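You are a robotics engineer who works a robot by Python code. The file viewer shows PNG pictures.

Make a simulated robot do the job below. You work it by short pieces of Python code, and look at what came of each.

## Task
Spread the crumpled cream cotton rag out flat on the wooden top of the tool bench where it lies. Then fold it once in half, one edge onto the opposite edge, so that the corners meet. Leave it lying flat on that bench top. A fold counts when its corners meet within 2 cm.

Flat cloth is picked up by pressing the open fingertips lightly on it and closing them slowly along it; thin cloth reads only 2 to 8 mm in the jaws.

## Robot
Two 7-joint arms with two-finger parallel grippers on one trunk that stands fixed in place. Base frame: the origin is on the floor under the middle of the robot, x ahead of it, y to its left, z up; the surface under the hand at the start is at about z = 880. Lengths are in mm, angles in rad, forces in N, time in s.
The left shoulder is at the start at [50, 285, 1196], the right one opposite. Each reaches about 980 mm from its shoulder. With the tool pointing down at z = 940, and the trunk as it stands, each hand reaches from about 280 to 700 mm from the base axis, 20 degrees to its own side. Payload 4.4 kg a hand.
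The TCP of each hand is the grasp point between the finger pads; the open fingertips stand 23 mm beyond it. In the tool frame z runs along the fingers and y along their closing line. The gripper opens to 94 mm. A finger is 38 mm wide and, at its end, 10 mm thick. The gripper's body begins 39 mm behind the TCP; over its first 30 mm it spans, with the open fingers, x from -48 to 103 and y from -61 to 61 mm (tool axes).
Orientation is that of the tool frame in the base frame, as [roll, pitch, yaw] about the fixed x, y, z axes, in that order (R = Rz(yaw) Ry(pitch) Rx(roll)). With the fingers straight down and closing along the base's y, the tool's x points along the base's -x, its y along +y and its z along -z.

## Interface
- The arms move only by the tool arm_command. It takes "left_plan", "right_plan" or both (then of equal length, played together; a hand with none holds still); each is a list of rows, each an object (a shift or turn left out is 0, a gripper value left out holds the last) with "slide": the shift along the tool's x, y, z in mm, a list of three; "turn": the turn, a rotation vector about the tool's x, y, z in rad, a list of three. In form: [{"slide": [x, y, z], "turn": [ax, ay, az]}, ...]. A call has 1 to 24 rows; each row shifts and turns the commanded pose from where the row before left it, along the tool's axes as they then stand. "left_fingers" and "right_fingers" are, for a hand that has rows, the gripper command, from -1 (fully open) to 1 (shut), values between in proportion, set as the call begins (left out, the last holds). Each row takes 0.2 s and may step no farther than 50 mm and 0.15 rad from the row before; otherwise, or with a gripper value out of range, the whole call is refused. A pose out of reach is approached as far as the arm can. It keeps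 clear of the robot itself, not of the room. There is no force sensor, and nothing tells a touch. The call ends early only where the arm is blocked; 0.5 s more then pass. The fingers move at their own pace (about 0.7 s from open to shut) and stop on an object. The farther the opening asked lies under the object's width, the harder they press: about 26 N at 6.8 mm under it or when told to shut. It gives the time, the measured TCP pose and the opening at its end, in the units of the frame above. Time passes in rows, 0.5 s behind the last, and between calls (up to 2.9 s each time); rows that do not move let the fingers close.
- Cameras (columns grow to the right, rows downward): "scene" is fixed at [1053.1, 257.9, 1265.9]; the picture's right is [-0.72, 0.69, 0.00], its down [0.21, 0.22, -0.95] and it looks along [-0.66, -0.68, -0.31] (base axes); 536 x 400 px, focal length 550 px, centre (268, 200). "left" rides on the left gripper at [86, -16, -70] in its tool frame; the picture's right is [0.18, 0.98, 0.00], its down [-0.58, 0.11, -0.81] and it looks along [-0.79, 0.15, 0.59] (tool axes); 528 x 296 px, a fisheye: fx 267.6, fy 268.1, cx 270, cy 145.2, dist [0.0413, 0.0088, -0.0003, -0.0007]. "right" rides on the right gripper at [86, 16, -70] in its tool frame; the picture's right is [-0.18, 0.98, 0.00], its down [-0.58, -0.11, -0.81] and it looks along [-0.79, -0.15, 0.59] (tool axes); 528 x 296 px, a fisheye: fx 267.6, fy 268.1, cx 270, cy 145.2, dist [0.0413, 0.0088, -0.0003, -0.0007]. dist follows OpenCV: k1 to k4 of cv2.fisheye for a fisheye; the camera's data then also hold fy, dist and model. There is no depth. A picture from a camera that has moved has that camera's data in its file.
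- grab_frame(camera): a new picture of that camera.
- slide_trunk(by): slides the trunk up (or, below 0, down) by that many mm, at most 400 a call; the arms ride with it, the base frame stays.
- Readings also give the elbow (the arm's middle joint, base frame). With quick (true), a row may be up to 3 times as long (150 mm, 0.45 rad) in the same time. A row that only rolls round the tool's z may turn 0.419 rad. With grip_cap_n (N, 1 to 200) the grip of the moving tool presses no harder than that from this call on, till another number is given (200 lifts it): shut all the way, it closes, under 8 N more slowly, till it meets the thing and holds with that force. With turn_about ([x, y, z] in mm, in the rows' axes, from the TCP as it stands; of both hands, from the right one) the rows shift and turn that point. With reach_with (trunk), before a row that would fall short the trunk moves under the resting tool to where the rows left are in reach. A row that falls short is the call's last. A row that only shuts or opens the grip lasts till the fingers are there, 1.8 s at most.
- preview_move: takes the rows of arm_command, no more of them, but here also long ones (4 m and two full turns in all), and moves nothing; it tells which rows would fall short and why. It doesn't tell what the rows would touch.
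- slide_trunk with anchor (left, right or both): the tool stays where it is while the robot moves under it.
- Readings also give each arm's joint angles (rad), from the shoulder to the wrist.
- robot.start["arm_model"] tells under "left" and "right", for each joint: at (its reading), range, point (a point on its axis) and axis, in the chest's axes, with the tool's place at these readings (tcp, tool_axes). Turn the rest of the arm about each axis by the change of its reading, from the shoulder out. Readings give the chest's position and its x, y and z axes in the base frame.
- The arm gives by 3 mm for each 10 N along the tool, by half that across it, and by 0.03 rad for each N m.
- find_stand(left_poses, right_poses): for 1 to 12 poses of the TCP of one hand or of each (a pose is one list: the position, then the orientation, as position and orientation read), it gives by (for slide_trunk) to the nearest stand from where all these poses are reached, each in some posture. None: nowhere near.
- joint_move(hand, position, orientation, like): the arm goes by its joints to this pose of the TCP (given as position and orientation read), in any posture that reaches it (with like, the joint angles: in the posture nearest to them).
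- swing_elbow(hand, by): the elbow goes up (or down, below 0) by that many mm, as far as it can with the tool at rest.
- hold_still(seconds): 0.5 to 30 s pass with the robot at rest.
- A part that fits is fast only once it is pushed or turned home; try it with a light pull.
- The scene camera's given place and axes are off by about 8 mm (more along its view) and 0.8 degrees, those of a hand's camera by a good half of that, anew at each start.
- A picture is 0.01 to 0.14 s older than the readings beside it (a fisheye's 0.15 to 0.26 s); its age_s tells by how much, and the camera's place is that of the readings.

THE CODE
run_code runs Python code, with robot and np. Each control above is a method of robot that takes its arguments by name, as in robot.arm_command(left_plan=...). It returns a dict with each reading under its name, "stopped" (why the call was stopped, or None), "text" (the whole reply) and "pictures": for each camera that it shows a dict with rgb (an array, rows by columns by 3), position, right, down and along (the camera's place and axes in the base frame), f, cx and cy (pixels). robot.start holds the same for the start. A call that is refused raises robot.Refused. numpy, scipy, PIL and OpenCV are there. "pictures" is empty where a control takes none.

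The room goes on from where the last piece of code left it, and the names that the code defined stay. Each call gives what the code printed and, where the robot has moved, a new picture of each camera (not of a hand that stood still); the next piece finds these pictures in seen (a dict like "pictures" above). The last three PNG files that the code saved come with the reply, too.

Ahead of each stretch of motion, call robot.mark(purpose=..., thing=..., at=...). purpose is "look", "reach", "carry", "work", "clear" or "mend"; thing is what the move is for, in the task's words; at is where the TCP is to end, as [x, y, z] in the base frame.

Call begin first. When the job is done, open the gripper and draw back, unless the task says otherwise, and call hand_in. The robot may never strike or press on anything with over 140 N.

Request:
begin()

```text
The code runs in /workdir/runs/start0.
time: 0.0
left_position: [510.9, -15.6, 1150.6]
left_orientation: [3.141, 0.0, -3.139]
left_gripper_width: 94.1
left_joint angles: [1.759, 0.272, -1.501, 1.73, -1.372, 1.658, -1.669]
left_elbow: [453.6, 379.8, 1274.0]
right_position: [535.7, -462.7, 1079.5]
right_orientation: [3.14, -0.001, -3.142]
right_gripper_width: 94.0
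right_joint angles: [1.016, 1.147, -0.761, 1.869, -1.702, 1.913, -2.532]
right_elbow: [214.2, -660.7, 1111.6]
trunk travel left (down, up): [-275.0, 288.0]
chest position: [-0.0, 0.9, 1196.4]
chest axes: [[1.0, 0.0004, 0.0], [-0.0004, 1.0, 0.0], [0.0, 0.0, 1.0]]
at 0 s; pictures: scene, right, left
```

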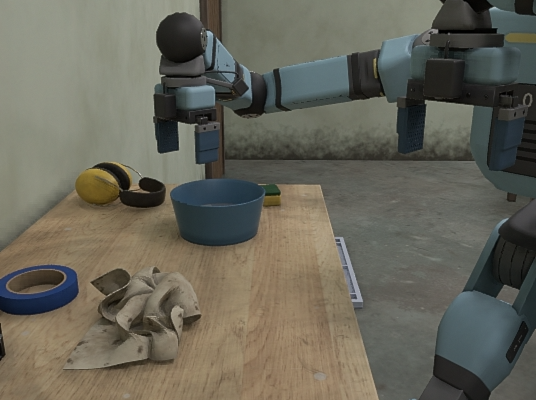

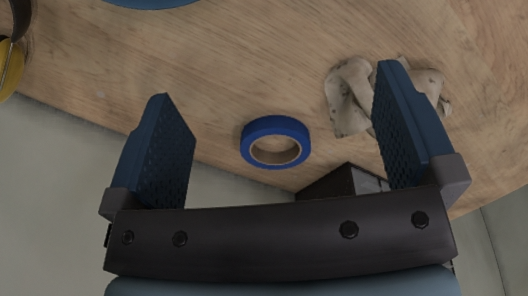

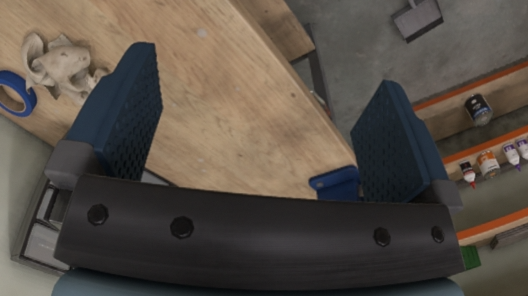

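```python
import numpy as np, cv2
from PIL import Image
print(robot.start.keys())
for k,v in robot.start.items():
    if k!='pictures': print(k, v)
P=robot.start['pictures']
for c,p in P.items():
    print(c,{k:v for k,v in p.items() if k!='rgb'})
    Image.fromarray(p['rgb']).resize((p['rgb'].shape[1]*3,p['rgb'].shape[0]*3),Image.BICUBIC).save(f'{c}0.png')
```

```text
dict_keys(['stopped', 'text', 'time', 'left_position', 'left_orientation', 'left_gripper_width', 'left_joint angles', 'left_elbow', 'right_position', 'right_orientation', 'right_gripper_width', 'right_joint angles', 'right_elbow', 'trunk travel left (down, up)', 'chest position', 'chest axes', 'pictures', 'arm_model'])
stopped None
text time: 0.0
left_position: [510.9, -15.6, 1150.6]
left_orientation: [3.141, 0.0, -3.139]
left_gripper_width: 94.1
left_joint angles: [1.759, 0.272, -1.501, 1.73, -1.372, 1.658, -1.669]
left_elbow: [453.6, 379.8, 1274.0]
right_position: [535.7, -462.7, 1079.5]
right_orientation: [3.14, -0.001, -3.142]
right_gripper_width: 94.0
right_joint angles: [1.016, 1.147, -0.761, 1.869, -1.702, 1.913, -2.532]
right_elbow: [214.2, -660.7, 1111.6]
trunk travel left (down, up): [-275.0, 288.0]
chest position: [-0.0, 0.9, 1196.4]
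chest axes: [[1.0, 0.0004, 0.0], [-0.0004, 1.0, 0.0], [0.0, 0.0, 1.0]]
time 0.0
left_position [510.9, -15.6, 1150.6]
left_orientation [3.141, 0.0, -3.139]
left_gripper_width 94.1
left_joint angles [1.759, 0.272, -1.501, 1.73, -1.372, 1.658, -1.669]
left_elbow [453.6, 379.8, 1274.0]
right_position [535.7, -462.7, 1079.5]
right_orientation [3.14, -0.001, -3.142]
right_gripper_width 94.0
right_joint angles [1.016, 1.147, -0.761, 1.869, -1.702, 1.913, -2.532]
right_elbow [214.2, -660.7, 1111.6]
trunk travel left (down, up) [-275.0, 288.0]
chest position [-0.0, 0.9, 1196.4]
chest axes [[1.0, 0.0004, 0.0], [-0.0004, 1.0, 0.0], [0.0, 0.0, 1.0]]
arm_model {'left': {'at': [1.75894, 0.27157, -1.50168, 1.72927, -1.37218, 1.65894, -1.66836], 'range': [[-1.15192, 2.96706], [-0.40143, 2.56563], [-2.56563, 2.56563], [0.03491, 2.51327], [-2.86234, 2.86234], [-2.00713, 2.00713], [-3.00197, 3.00197]], 'point': [[50.0, 209.4, 0.0], [50.0, 285.0, 0.0], [169.2, 318.8, 22.7], [452.5, 378.5, 78.0], [484.4, 253.8, 93.2], [510.9, -15.8, 117.1], [510.9, -15.8, 62.1]], 'axis': [[0.0, -1.0, 0.0], [-0.187, 0.0, 0.9824], [-0.9463, -0.2683, -0.1802], [0.2048, -0.0665, -0.9765], [-0.0975, 0.9913, -0.088], [0.9952, 0.0979, 0.0], [0.0, 0.0, 1.0]], 'slides': [False, False, False, False, False, False, False], 'tcp': [510.9, -15.8, -44.9], 'tool_axes': [[-1.0, -0.0005, 0.0], [-0.0005, 1.0, 0.0], [0.0, 0.0, -1.0]]}, 'right': {'at': [1.01543, 1.1472, -0.76096, 1.86995, -1.70222, 1.91236, -2.5323], 'range': [[-1.15192, 2.96706], [-0.40143, 2.56563], [-2.56563, 2.56563], [0.03491, 2.51327], [-2.86234, 2.86234], [-2.00713, 2.00713], [-3.00197, 3.00197]], 'point': [[50.0, -209.4, 0.0], [50.0, -285.0, 0.0], [94.0, -399.9, -27.3], [215.0, -662.2, -85.3], [325.9, -608.9, -44.9], [536.0, -462.1, 46.2], [536.0, -462.1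, -8.8]], 'axis': [[0.0, -1.0, 0.0], [-0.5273, 0.0, -0.8497], [0.3492, -0.9116, -0.2167], [-0.1973, -0.2976, 0.9341], [0.7724, 0.5396, 0.3351], [-0.5727, 0.8198, 0.0], [0.0001, 0.0001, -1.0]], 'slides': [False, False, False, False, False, False, False], 'tcp': [536.0, -462.1, -115.8], 'tool_axes': [[-1.0, -0.0004, -0.0001], [-0.0004, 1.0, 0.0001], [0.0001, 0.0001, -1.0]]}}
scene {'position': array([1053.1,  257.9, 1265.9]), 'right': array([-0.7193,  0.6947,  0.    ]), 'down': array([ 0.2127,  0.2202, -0.952 ]), 'along': array([-0.6613, -0.6848, -0.3061]), 'f': 549.5, 'cx': 268.0, 'cy': 200.0, 'age_s': 0.099}
right {'position': array([ 449.7, -445. , 1148.4]), 'right': array([1.830e-01, 9.832e-01, 1.000e-04]), 'down': array([ 0.581 , -0.1082,  0.8066]), 'along': array([ 0.7931, -0.1475, -0.5909]), 'f': 267.6, 'cx': 270.0, 'cy': 145.2, 'fy': 268.1, 'dist': array([ 0.0413,  0.0088, -0.0003, -0.0007]), 'model': 'fisheye', 'age_s': 0.191}
left {'position': array([ 425.2,  -33.1, 1222.5]), 'right': array([-1.845e-01,  9.828e-01, -1.000e-04]), 'down': array([0.5812, 0.1091, 0.8064]), 'along': array([ 0.7926,  0.1487, -0.5913]), 'f': 267.6, 'cx': 270.0, 'cy': 145.2, 'fy': 268.1, 'dist': array([ 0.0413,  0.0088, -0.0003, -0.0007]), 'model': 'fisheye', 'age_s': 0.228}
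at 0 s; pictures: scene0.png, right0.png, left0.png
```

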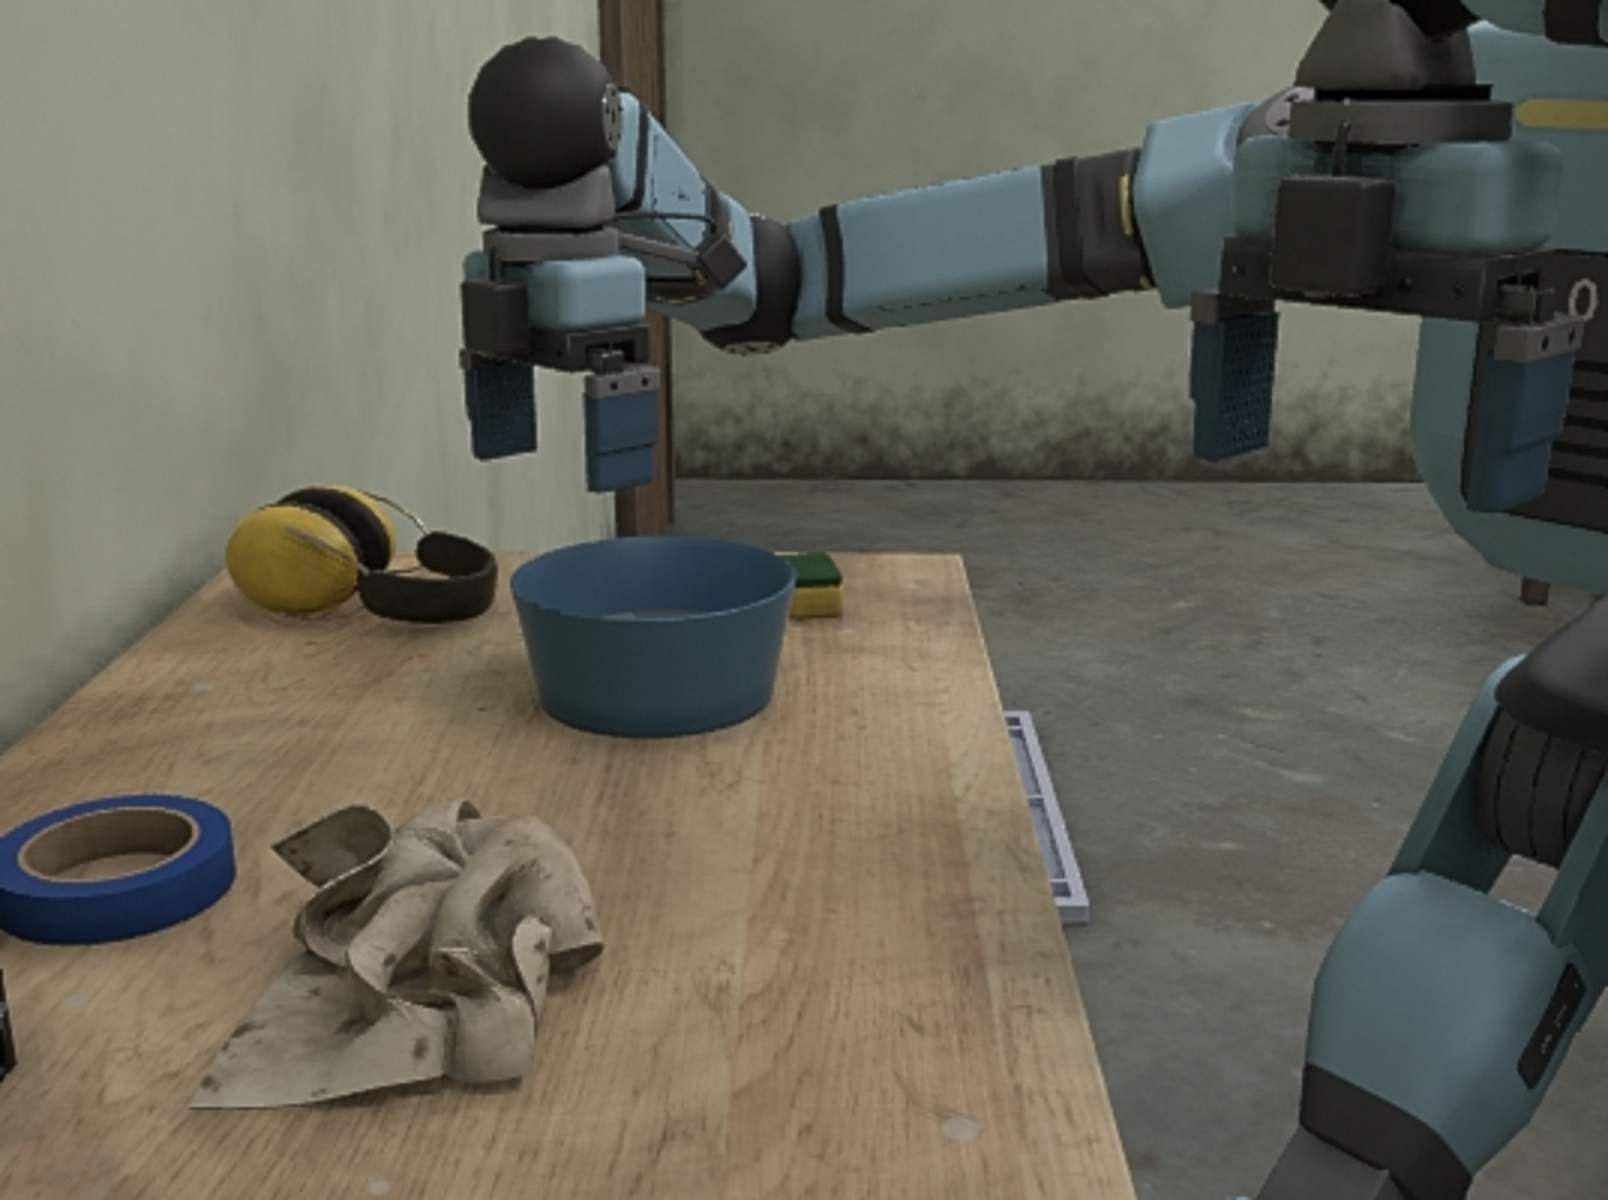

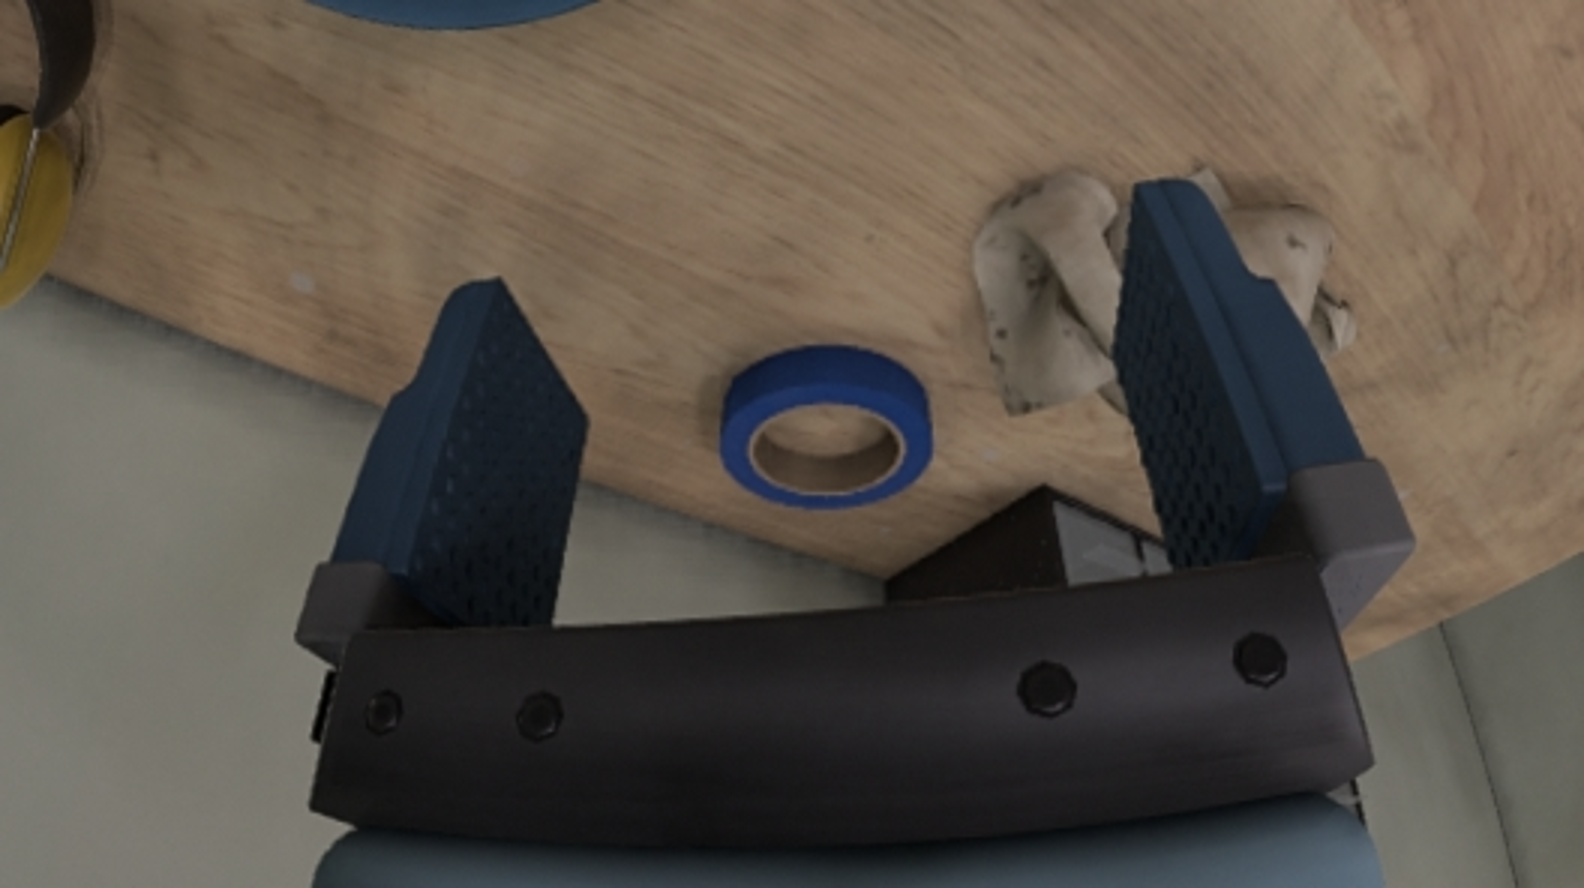

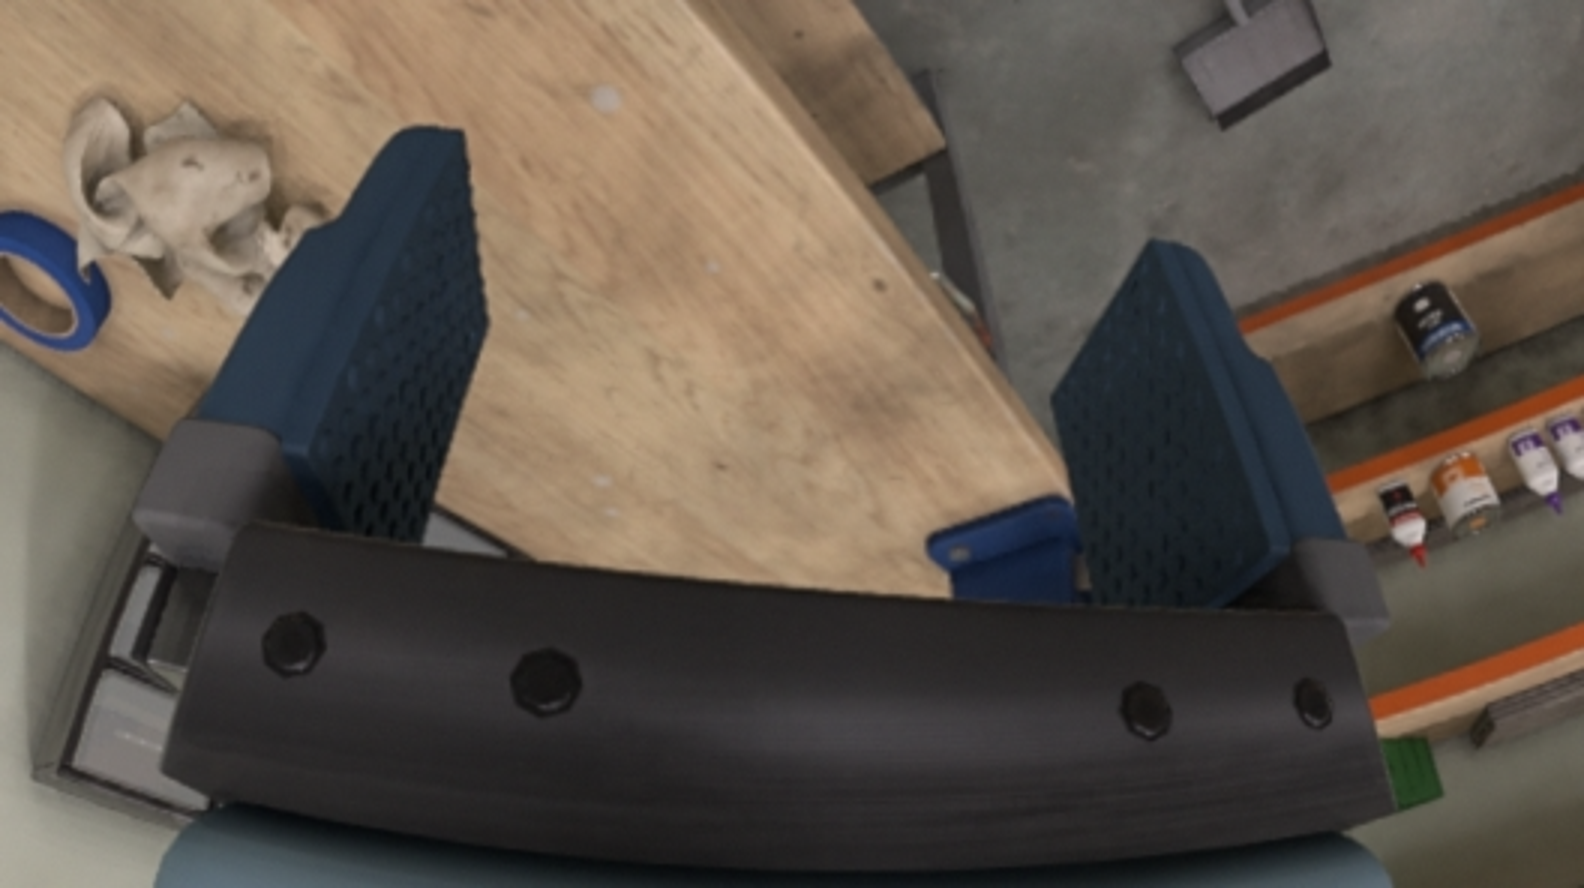

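```python
from scipy.spatial.transform import Rotation as Rot
def ray(p,u,v):
    if p.get('model')=='fisheye':
        K=np.array([[p['f'],0,p['cx']],[0,p['fy'],p['cy']],[0,0,1]])
        xd=(u-p['cx'])/p['f']; yd=(v-p['cy'])/p['fy']; td=np.hypot(xd,yd); t=td
        k=p['dist']
        for _ in range(20):
            t=td/(1+k[0]*t**2+k[1]*t**4+k[2]*t**6+k[3]*t**8)
        s=np.sin(t)/max(td,1e-9)
        d=np.array([xd*s,yd*s,np.cos(t)])
    else:
        d=np.array([(u-p['cx'])/p['f'],(v-p['cy'])/p['f'],1.])
    w=d[0]*np.array(p['right'])+d[1]*np.array(p['down'])+d[2]*np.array(p['along'])
    return np.array(p['position'],float),w/np.linalg.norm(w)
def onz(p,u,v,z=880):
    o,d=ray(p,u,v); return o+d*(z-o[2])/d[2]
def proj(p,X):
    X=np.asarray(X,float)-np.array(p['position'])
    x=X@np.array(p['right']);y=X@np.array(p['down']);z=X@np.array(p['along'])
    if p.get('model')=='fisheye':
        r=np.hypot(x,y); t=np.arctan2(r,z);k=p['dist']
        td=t*(1+k[0]*t**2+k[1]*t**4+k[2]*t**6+k[3]*t**8)
        return np.stack([p['cx']+p['f']*td*x/np.maximum(r,1e-9),p['cy']+p['fy']*td*y/np.maximum(r,1e-9)],-1)
    zz=np.where(z>1,z,np.nan)
    return np.stack([p['cx']+p['f']*x/zz,p['cy']+p['f']*y/zz],-1)
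def tri(*obs):
    A=np.zeros((3,3));b=np.zeros(3);R=[]
    for p,u,v in obs:
        o,d=ray(p,u,v);M=np.eye(3)-np.outer(d,d);A+=M;b+=M@o;R.append((o,M))
    X=np.linalg.solve(A,b)
    return X,[round(float(np.linalg.norm(M@(X-o))),1) for o,M in R]
def top(p,x0=200,x1=1100,y0=-800,y1=400,z=880,s=1.0,grid=100):
    # up = +x, left = +y
    H=int((x1-x0)*s);W=int((y1-y0)*s)
    xs=x1-(np.arange(H)+.5)/s; ys=y1-(np.arange(W)+.5)/s
    X=np.stack([xs[:,None]+0*ys[None],0*xs[:,None]+ys[None],np.full((H,W),float(z))],-1)
    uv=np.nan_to_num(proj(p,X),nan=-10).astype(np.float32)
    im=cv2.remap(p['rgb'],uv[...,0],uv[...,1],cv2.INTER_CUBIC)
    im=np.ascontiguousarray(im)
    if grid:
      for x in range(int(np.ceil(x0/grid)*grid),int(x1)+1,grid):
        for y in range(int(np.ceil(y0/grid)*grid),int(y1)+1,grid):
            c=(int((y1-y)*s),int((x1-x)*s)); cv2.drawMarker(im,c,(255,255,0),cv2.MARKER_CROSS,8,1)
        cv2.putText(im,str(x),(2,int((x1-x)*s)+4),0,.45,(255,0,0),1)
      for y in range(int(np.ceil(y0/grid)*grid),int(y1)+1,grid):
        cv2.putText(im,str(y),(int((y1-y)*s)-15,12),0,.45,(255,0,0),1)
    return im
def save(im,n): Image.fromarray(im).save(n)
def crop(p,u0,v0,u1,v1,s=6,n=None,step=10):
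    im=cv2.resize(p['rgb'][v0:v1,u0:u1],None,fx=s,fy=s,interpolation=cv2.INTER_CUBIC)
    for u in range((u0//step+1)*step,u1,step):
        x=int((u-u0+.5)*s); cv2.line(im,(x,0),(x,6),(255,255,0),1)
        if u%(2*step)==0: cv2.putText(im,str(u),(x-12,18),0,.4,(255,255,0),1)
    for v in range((v0//step+1)*step,v1,step):
        y=int((v-v0+.5)*s); cv2.line(im,(0,y),(6,y),(255,255,0),1)
        if v%(2*step)==0: cv2.putText(im,str(v),(8,y+4),0,.4,(255,255,0),1)
    if n: save(im,n)
    return im
P0=P
for c in P: save(top(P[c]),f'top_{c}.png')
```

```text
at 0 s; pictures: top_scene.png, top_right.png, top_left.png
```

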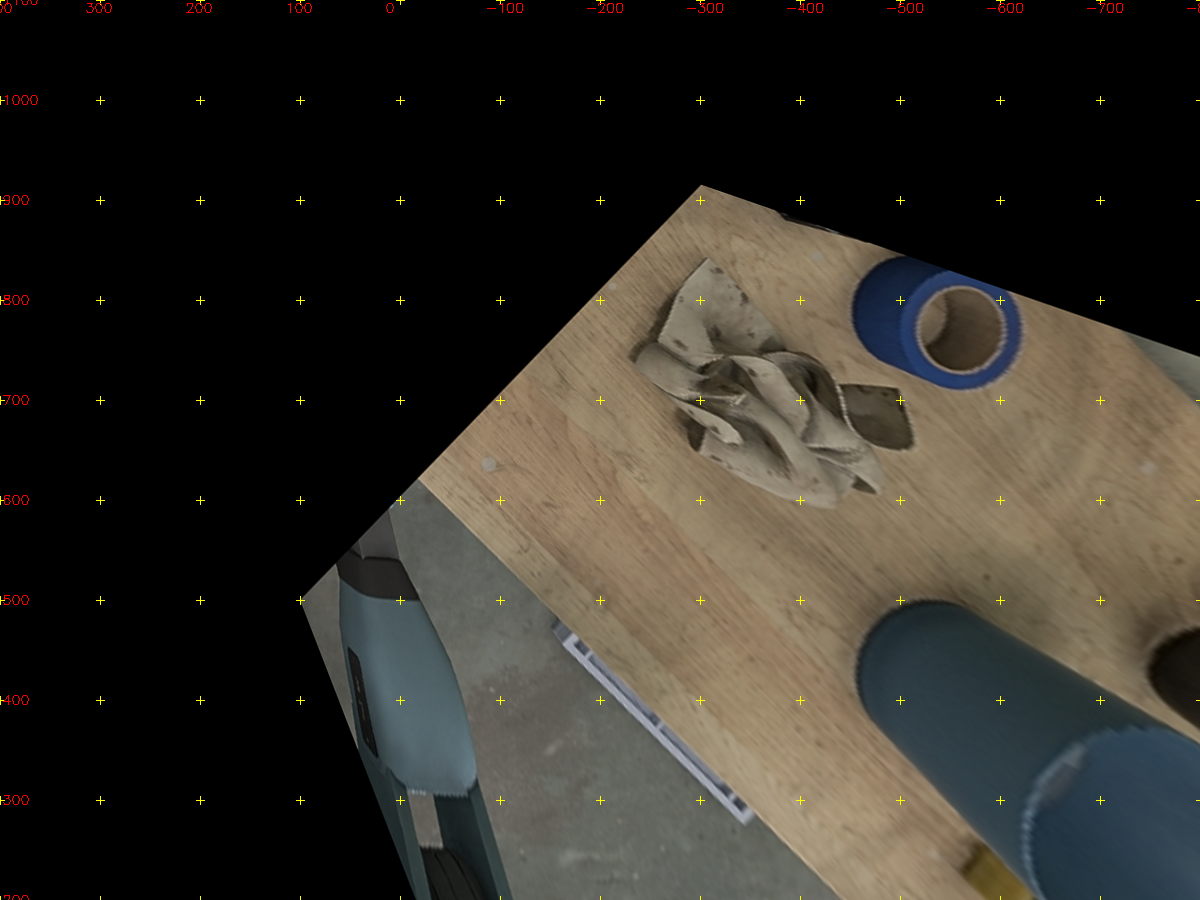

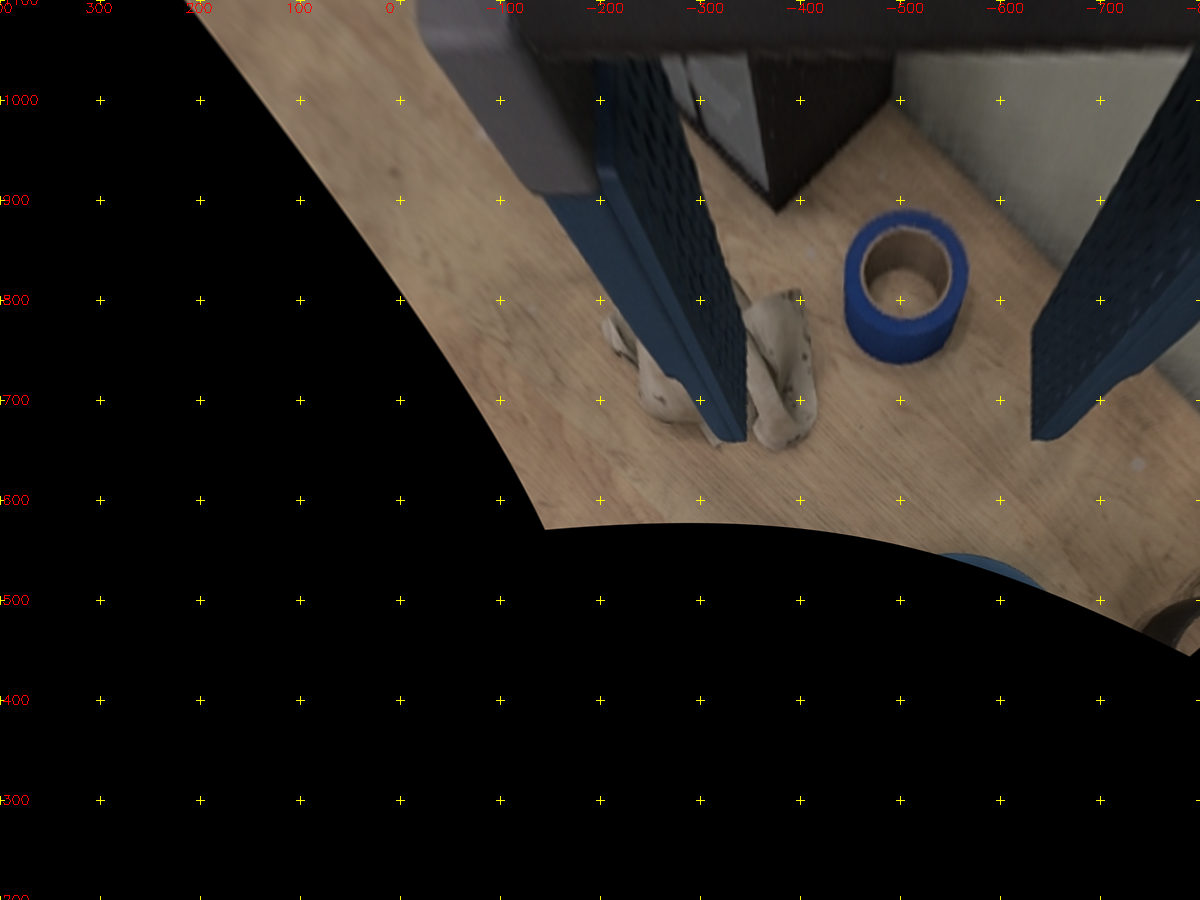

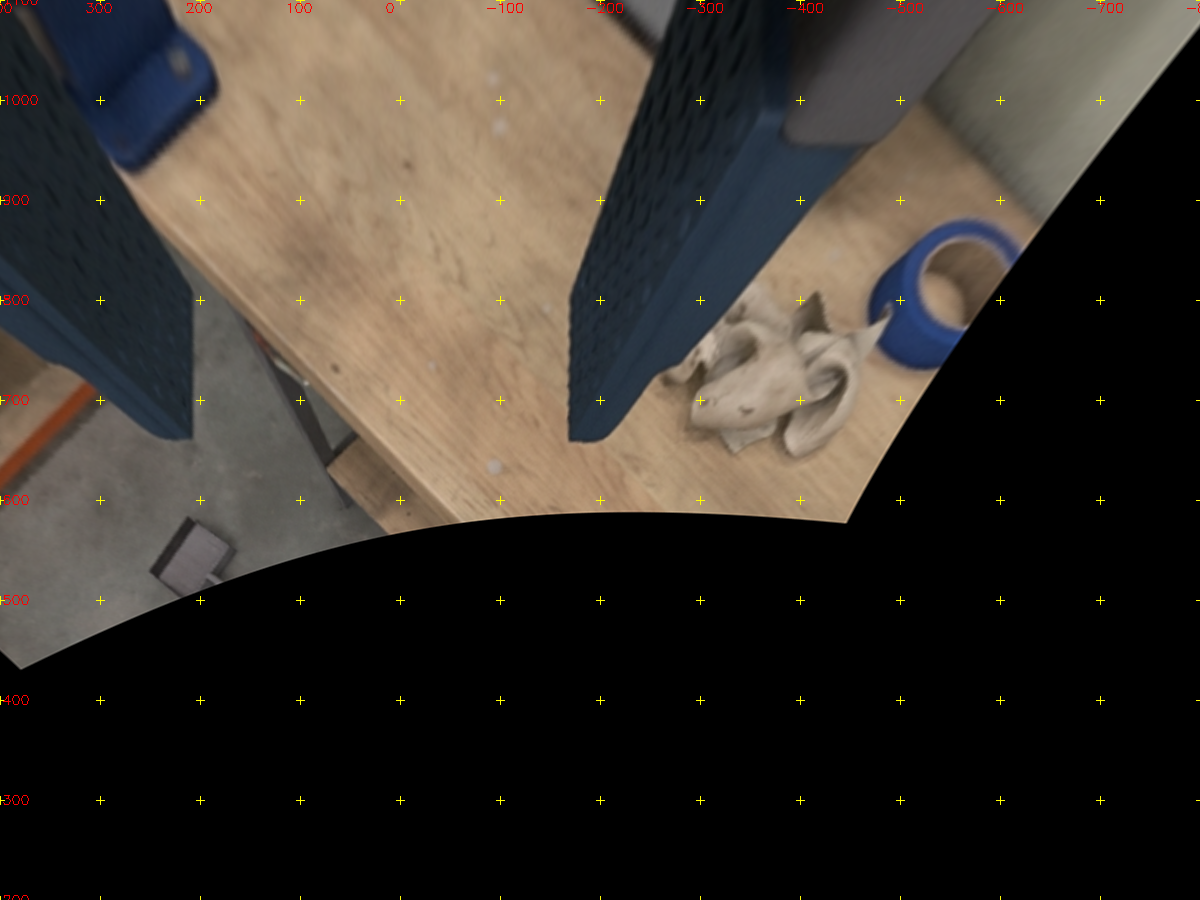

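```python
crop(P['scene'],50,255,215,380,8,'a.png')
crop(P['right'],310,40,470,150,8,'b.png')
crop(P['left'],0,15,130,120,9,'c.png')
```

```text
at 0 s; pictures: a.png, b.png, c.png
```

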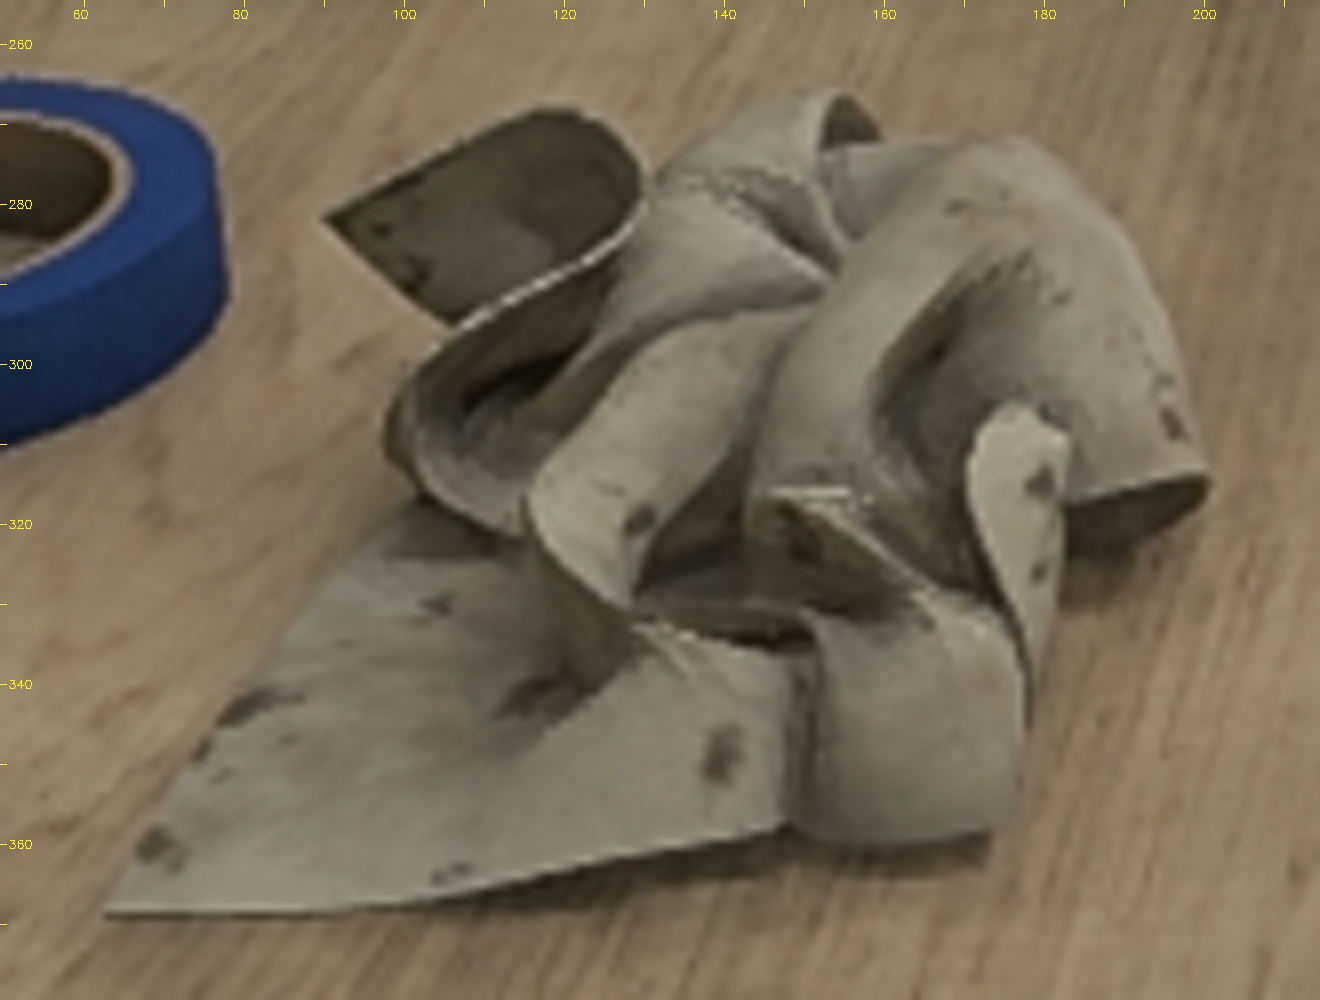

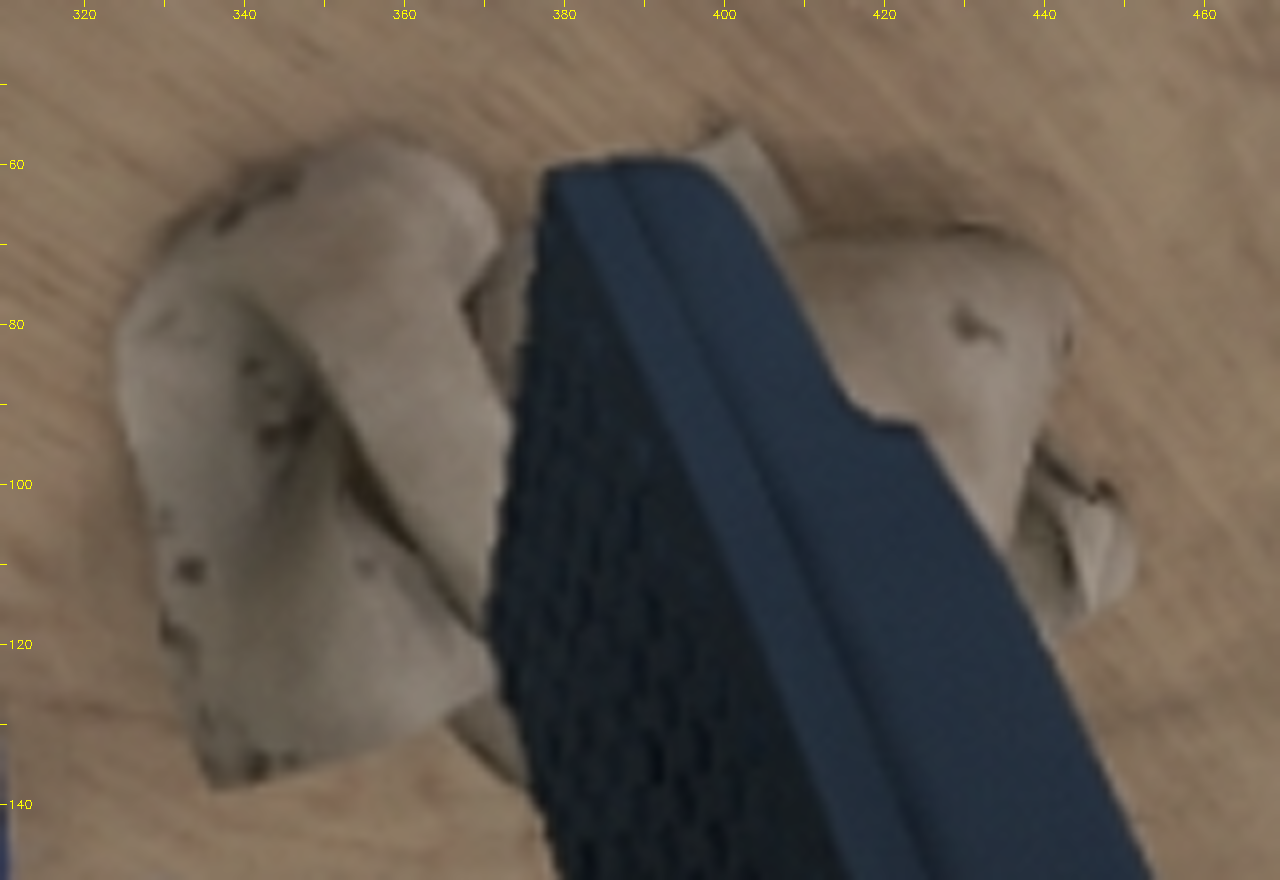

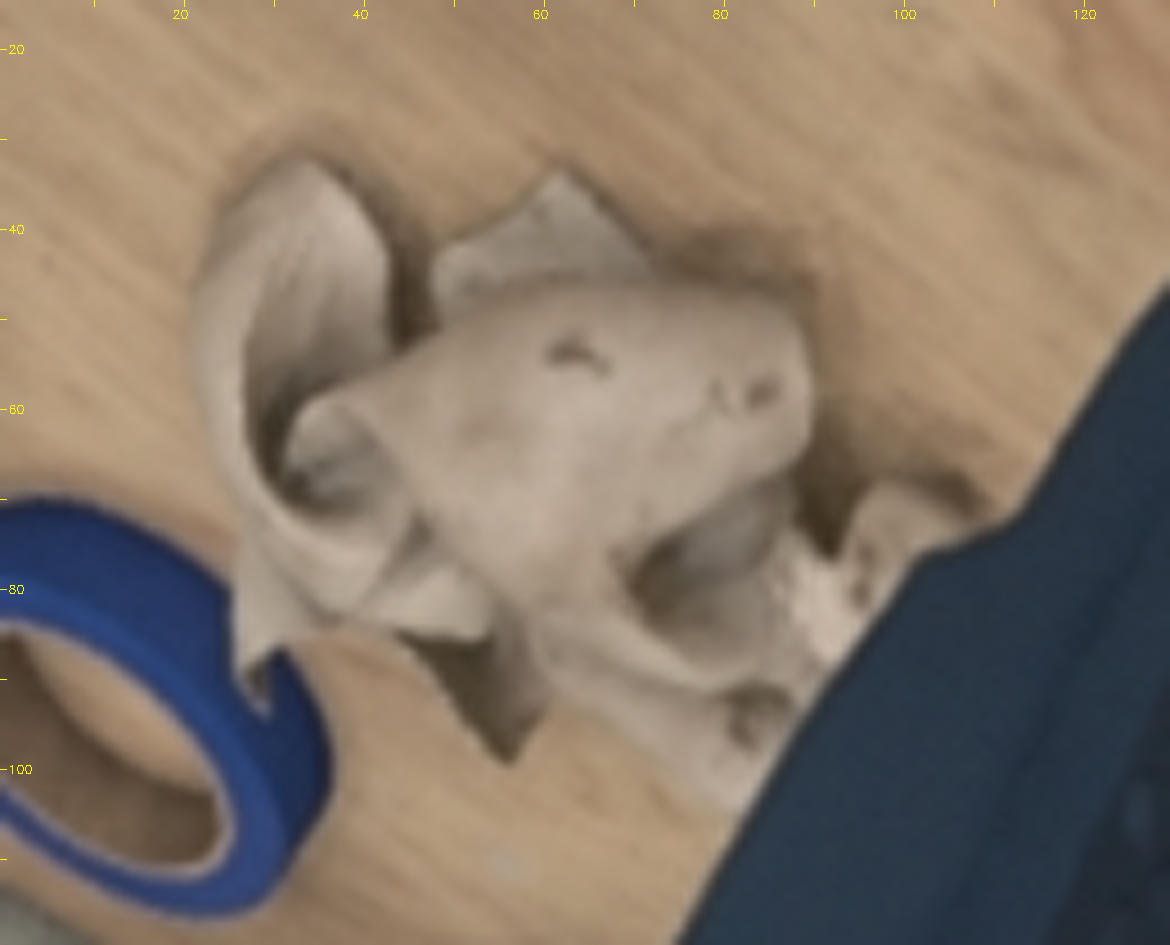

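```python
S,Rr,L=P['scene'],P['right'],P['left']
print('spot1',tri((S,319.6,376),(L,201.7,32.5)), onz(S,319.6,376),onz(L,201.7,32.5))
print('spot2',tri((S,25.5,333),(L,55.5,110.5),(Rr,330,152)))
print('spot3',tri((S,67.7,228.7),(Rr,100,93.7)))
print('B',tri((S,90,281.7),(Rr,336,138),(L,29,94)))
print('C',tri((Rr,402,55.3),(L,61.7,33.3)), onz(Rr,402,55.3),onz(L,61.7,33.3))
print('A',onz(S,62.5,368.5))
print('tip',tri((S,99,308),(L,56,99.5)))
print('pipe',tri((S,200,315),(L,89,52),(Rr,444,78)))
print('spot',tri((S,196,307),(L,84.5,58),(Rr,443,82)))
for n,uv in dict(bowl_bot=(220,245),bowl_l=(181,238),bowl_r=(257,238)).items(): print(n,onz(S,*uv))
```

```text
spot1 (array([633.36763208, -92.95943033, 877.80716976]), [1.8, 1.8]) [635.80991279 -88.85523577 880.        ] [633.09659228 -94.21948747 880.        ]
spot2 (array([ 838.88534575, -417.4968172 ,  885.32733594]), [6.6, 9.6, 6.4])
spot3 (array([ 635.12975954, -738.22158481,  881.99842421]), [1.4, 1.4])
B (array([ 745.36531513, -413.89390133,  927.77174551]), [6.1, 5.7, 8.2])
C (array([ 639.08504475, -322.1500535 ,  895.04010817]), [2.0, 2.0]) [ 653.03312377 -314.38867793  880.        ] [ 646.37619007 -334.1924918   880.        ]
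A [ 842.04039138 -308.07213242  880.        ]
tip (array([ 764.15674385, -369.32490699,  912.44336517]), [7.3, 7.3])
pipe (array([ 668.60051196, -266.73955923,  905.08921316]), [5.4, 6.5, 5.9])
spot (array([ 670.4923249 , -271.6282361 ,  914.41861504]), [4.6, 4.7, 4.4])
bowl_bot [ 469.26990814 -473.0325363   880.        ]
bowl_l [ 500.39032347 -550.93264809  880.        ]
bowl_r [ 397.17019566 -451.24264005  880.        ]
at 0 s; pictures: none, as the robot has not moved
```

```python
def pose(r,h): return np.array(r[h+'_position'],float),Rot.from_euler('xyz',r[h+'_orientation']).as_matrix()
def tips(r,h):
    p,R=pose(r,h);w=r[h+'_gripper_width']/2
    return {(sy,sx):p+R@np.array([sx*19,sy*w,23]) for sy in(-1,1) for sx in(-1,1)}
def overlay(p,pts,box,s=6,n=None):
    im=crop(p,*box,s)
    for X in pts:
        u,v=proj(p,X)
        if np.isfinite(u): cv2.drawMarker(im,(int((u-box[0]+.5)*s),int((v-box[1]+.5)*s)),(255,0,0),cv2.MARKER_CROSS,12,1)
    if n: save(im,n)
    return im
r0=robot.start
a=overlay(S,tips(r0,'right').values(),(140,100,240,180),8)
b=overlay(S,tips(r0,'left').values(),(386,100,536,180),8)
save(np.hstack([a,b]),'a.png')
overlay(Rr,tips(r0,'right').values(),(120,40,440,170),5,'b.png')
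overlay(L,tips(r0,'left').values(),(110,30,430,160),5,'c.png')
for h in('left','right'):
    for k,X in tips(r0,h).items(): print(h,k,proj(S,X).round(1),proj(P[h],X).round(1))
```

```text
left (-1, -1) [406.9 154.7] [177.9 109.2]
left (-1, 1) [425.  149.4] [172.4  48.4]
left (1, -1) [489.6 170.1] [347.6 129.9]
left (1, 1) [506.1 163.6] [378.   80.1]
right (-1, -1) [163.6 154.8] [191.4 134.2]
right (-1, 1) [182.3 151.3] [160.1  84.6]
right (1, -1) [197.7 164.6] [362.7 113.8]
right (1, 1) [216.7 160.6] [368.8  53. ]
at 0 s; pictures: a.png, b.png, c.png
```

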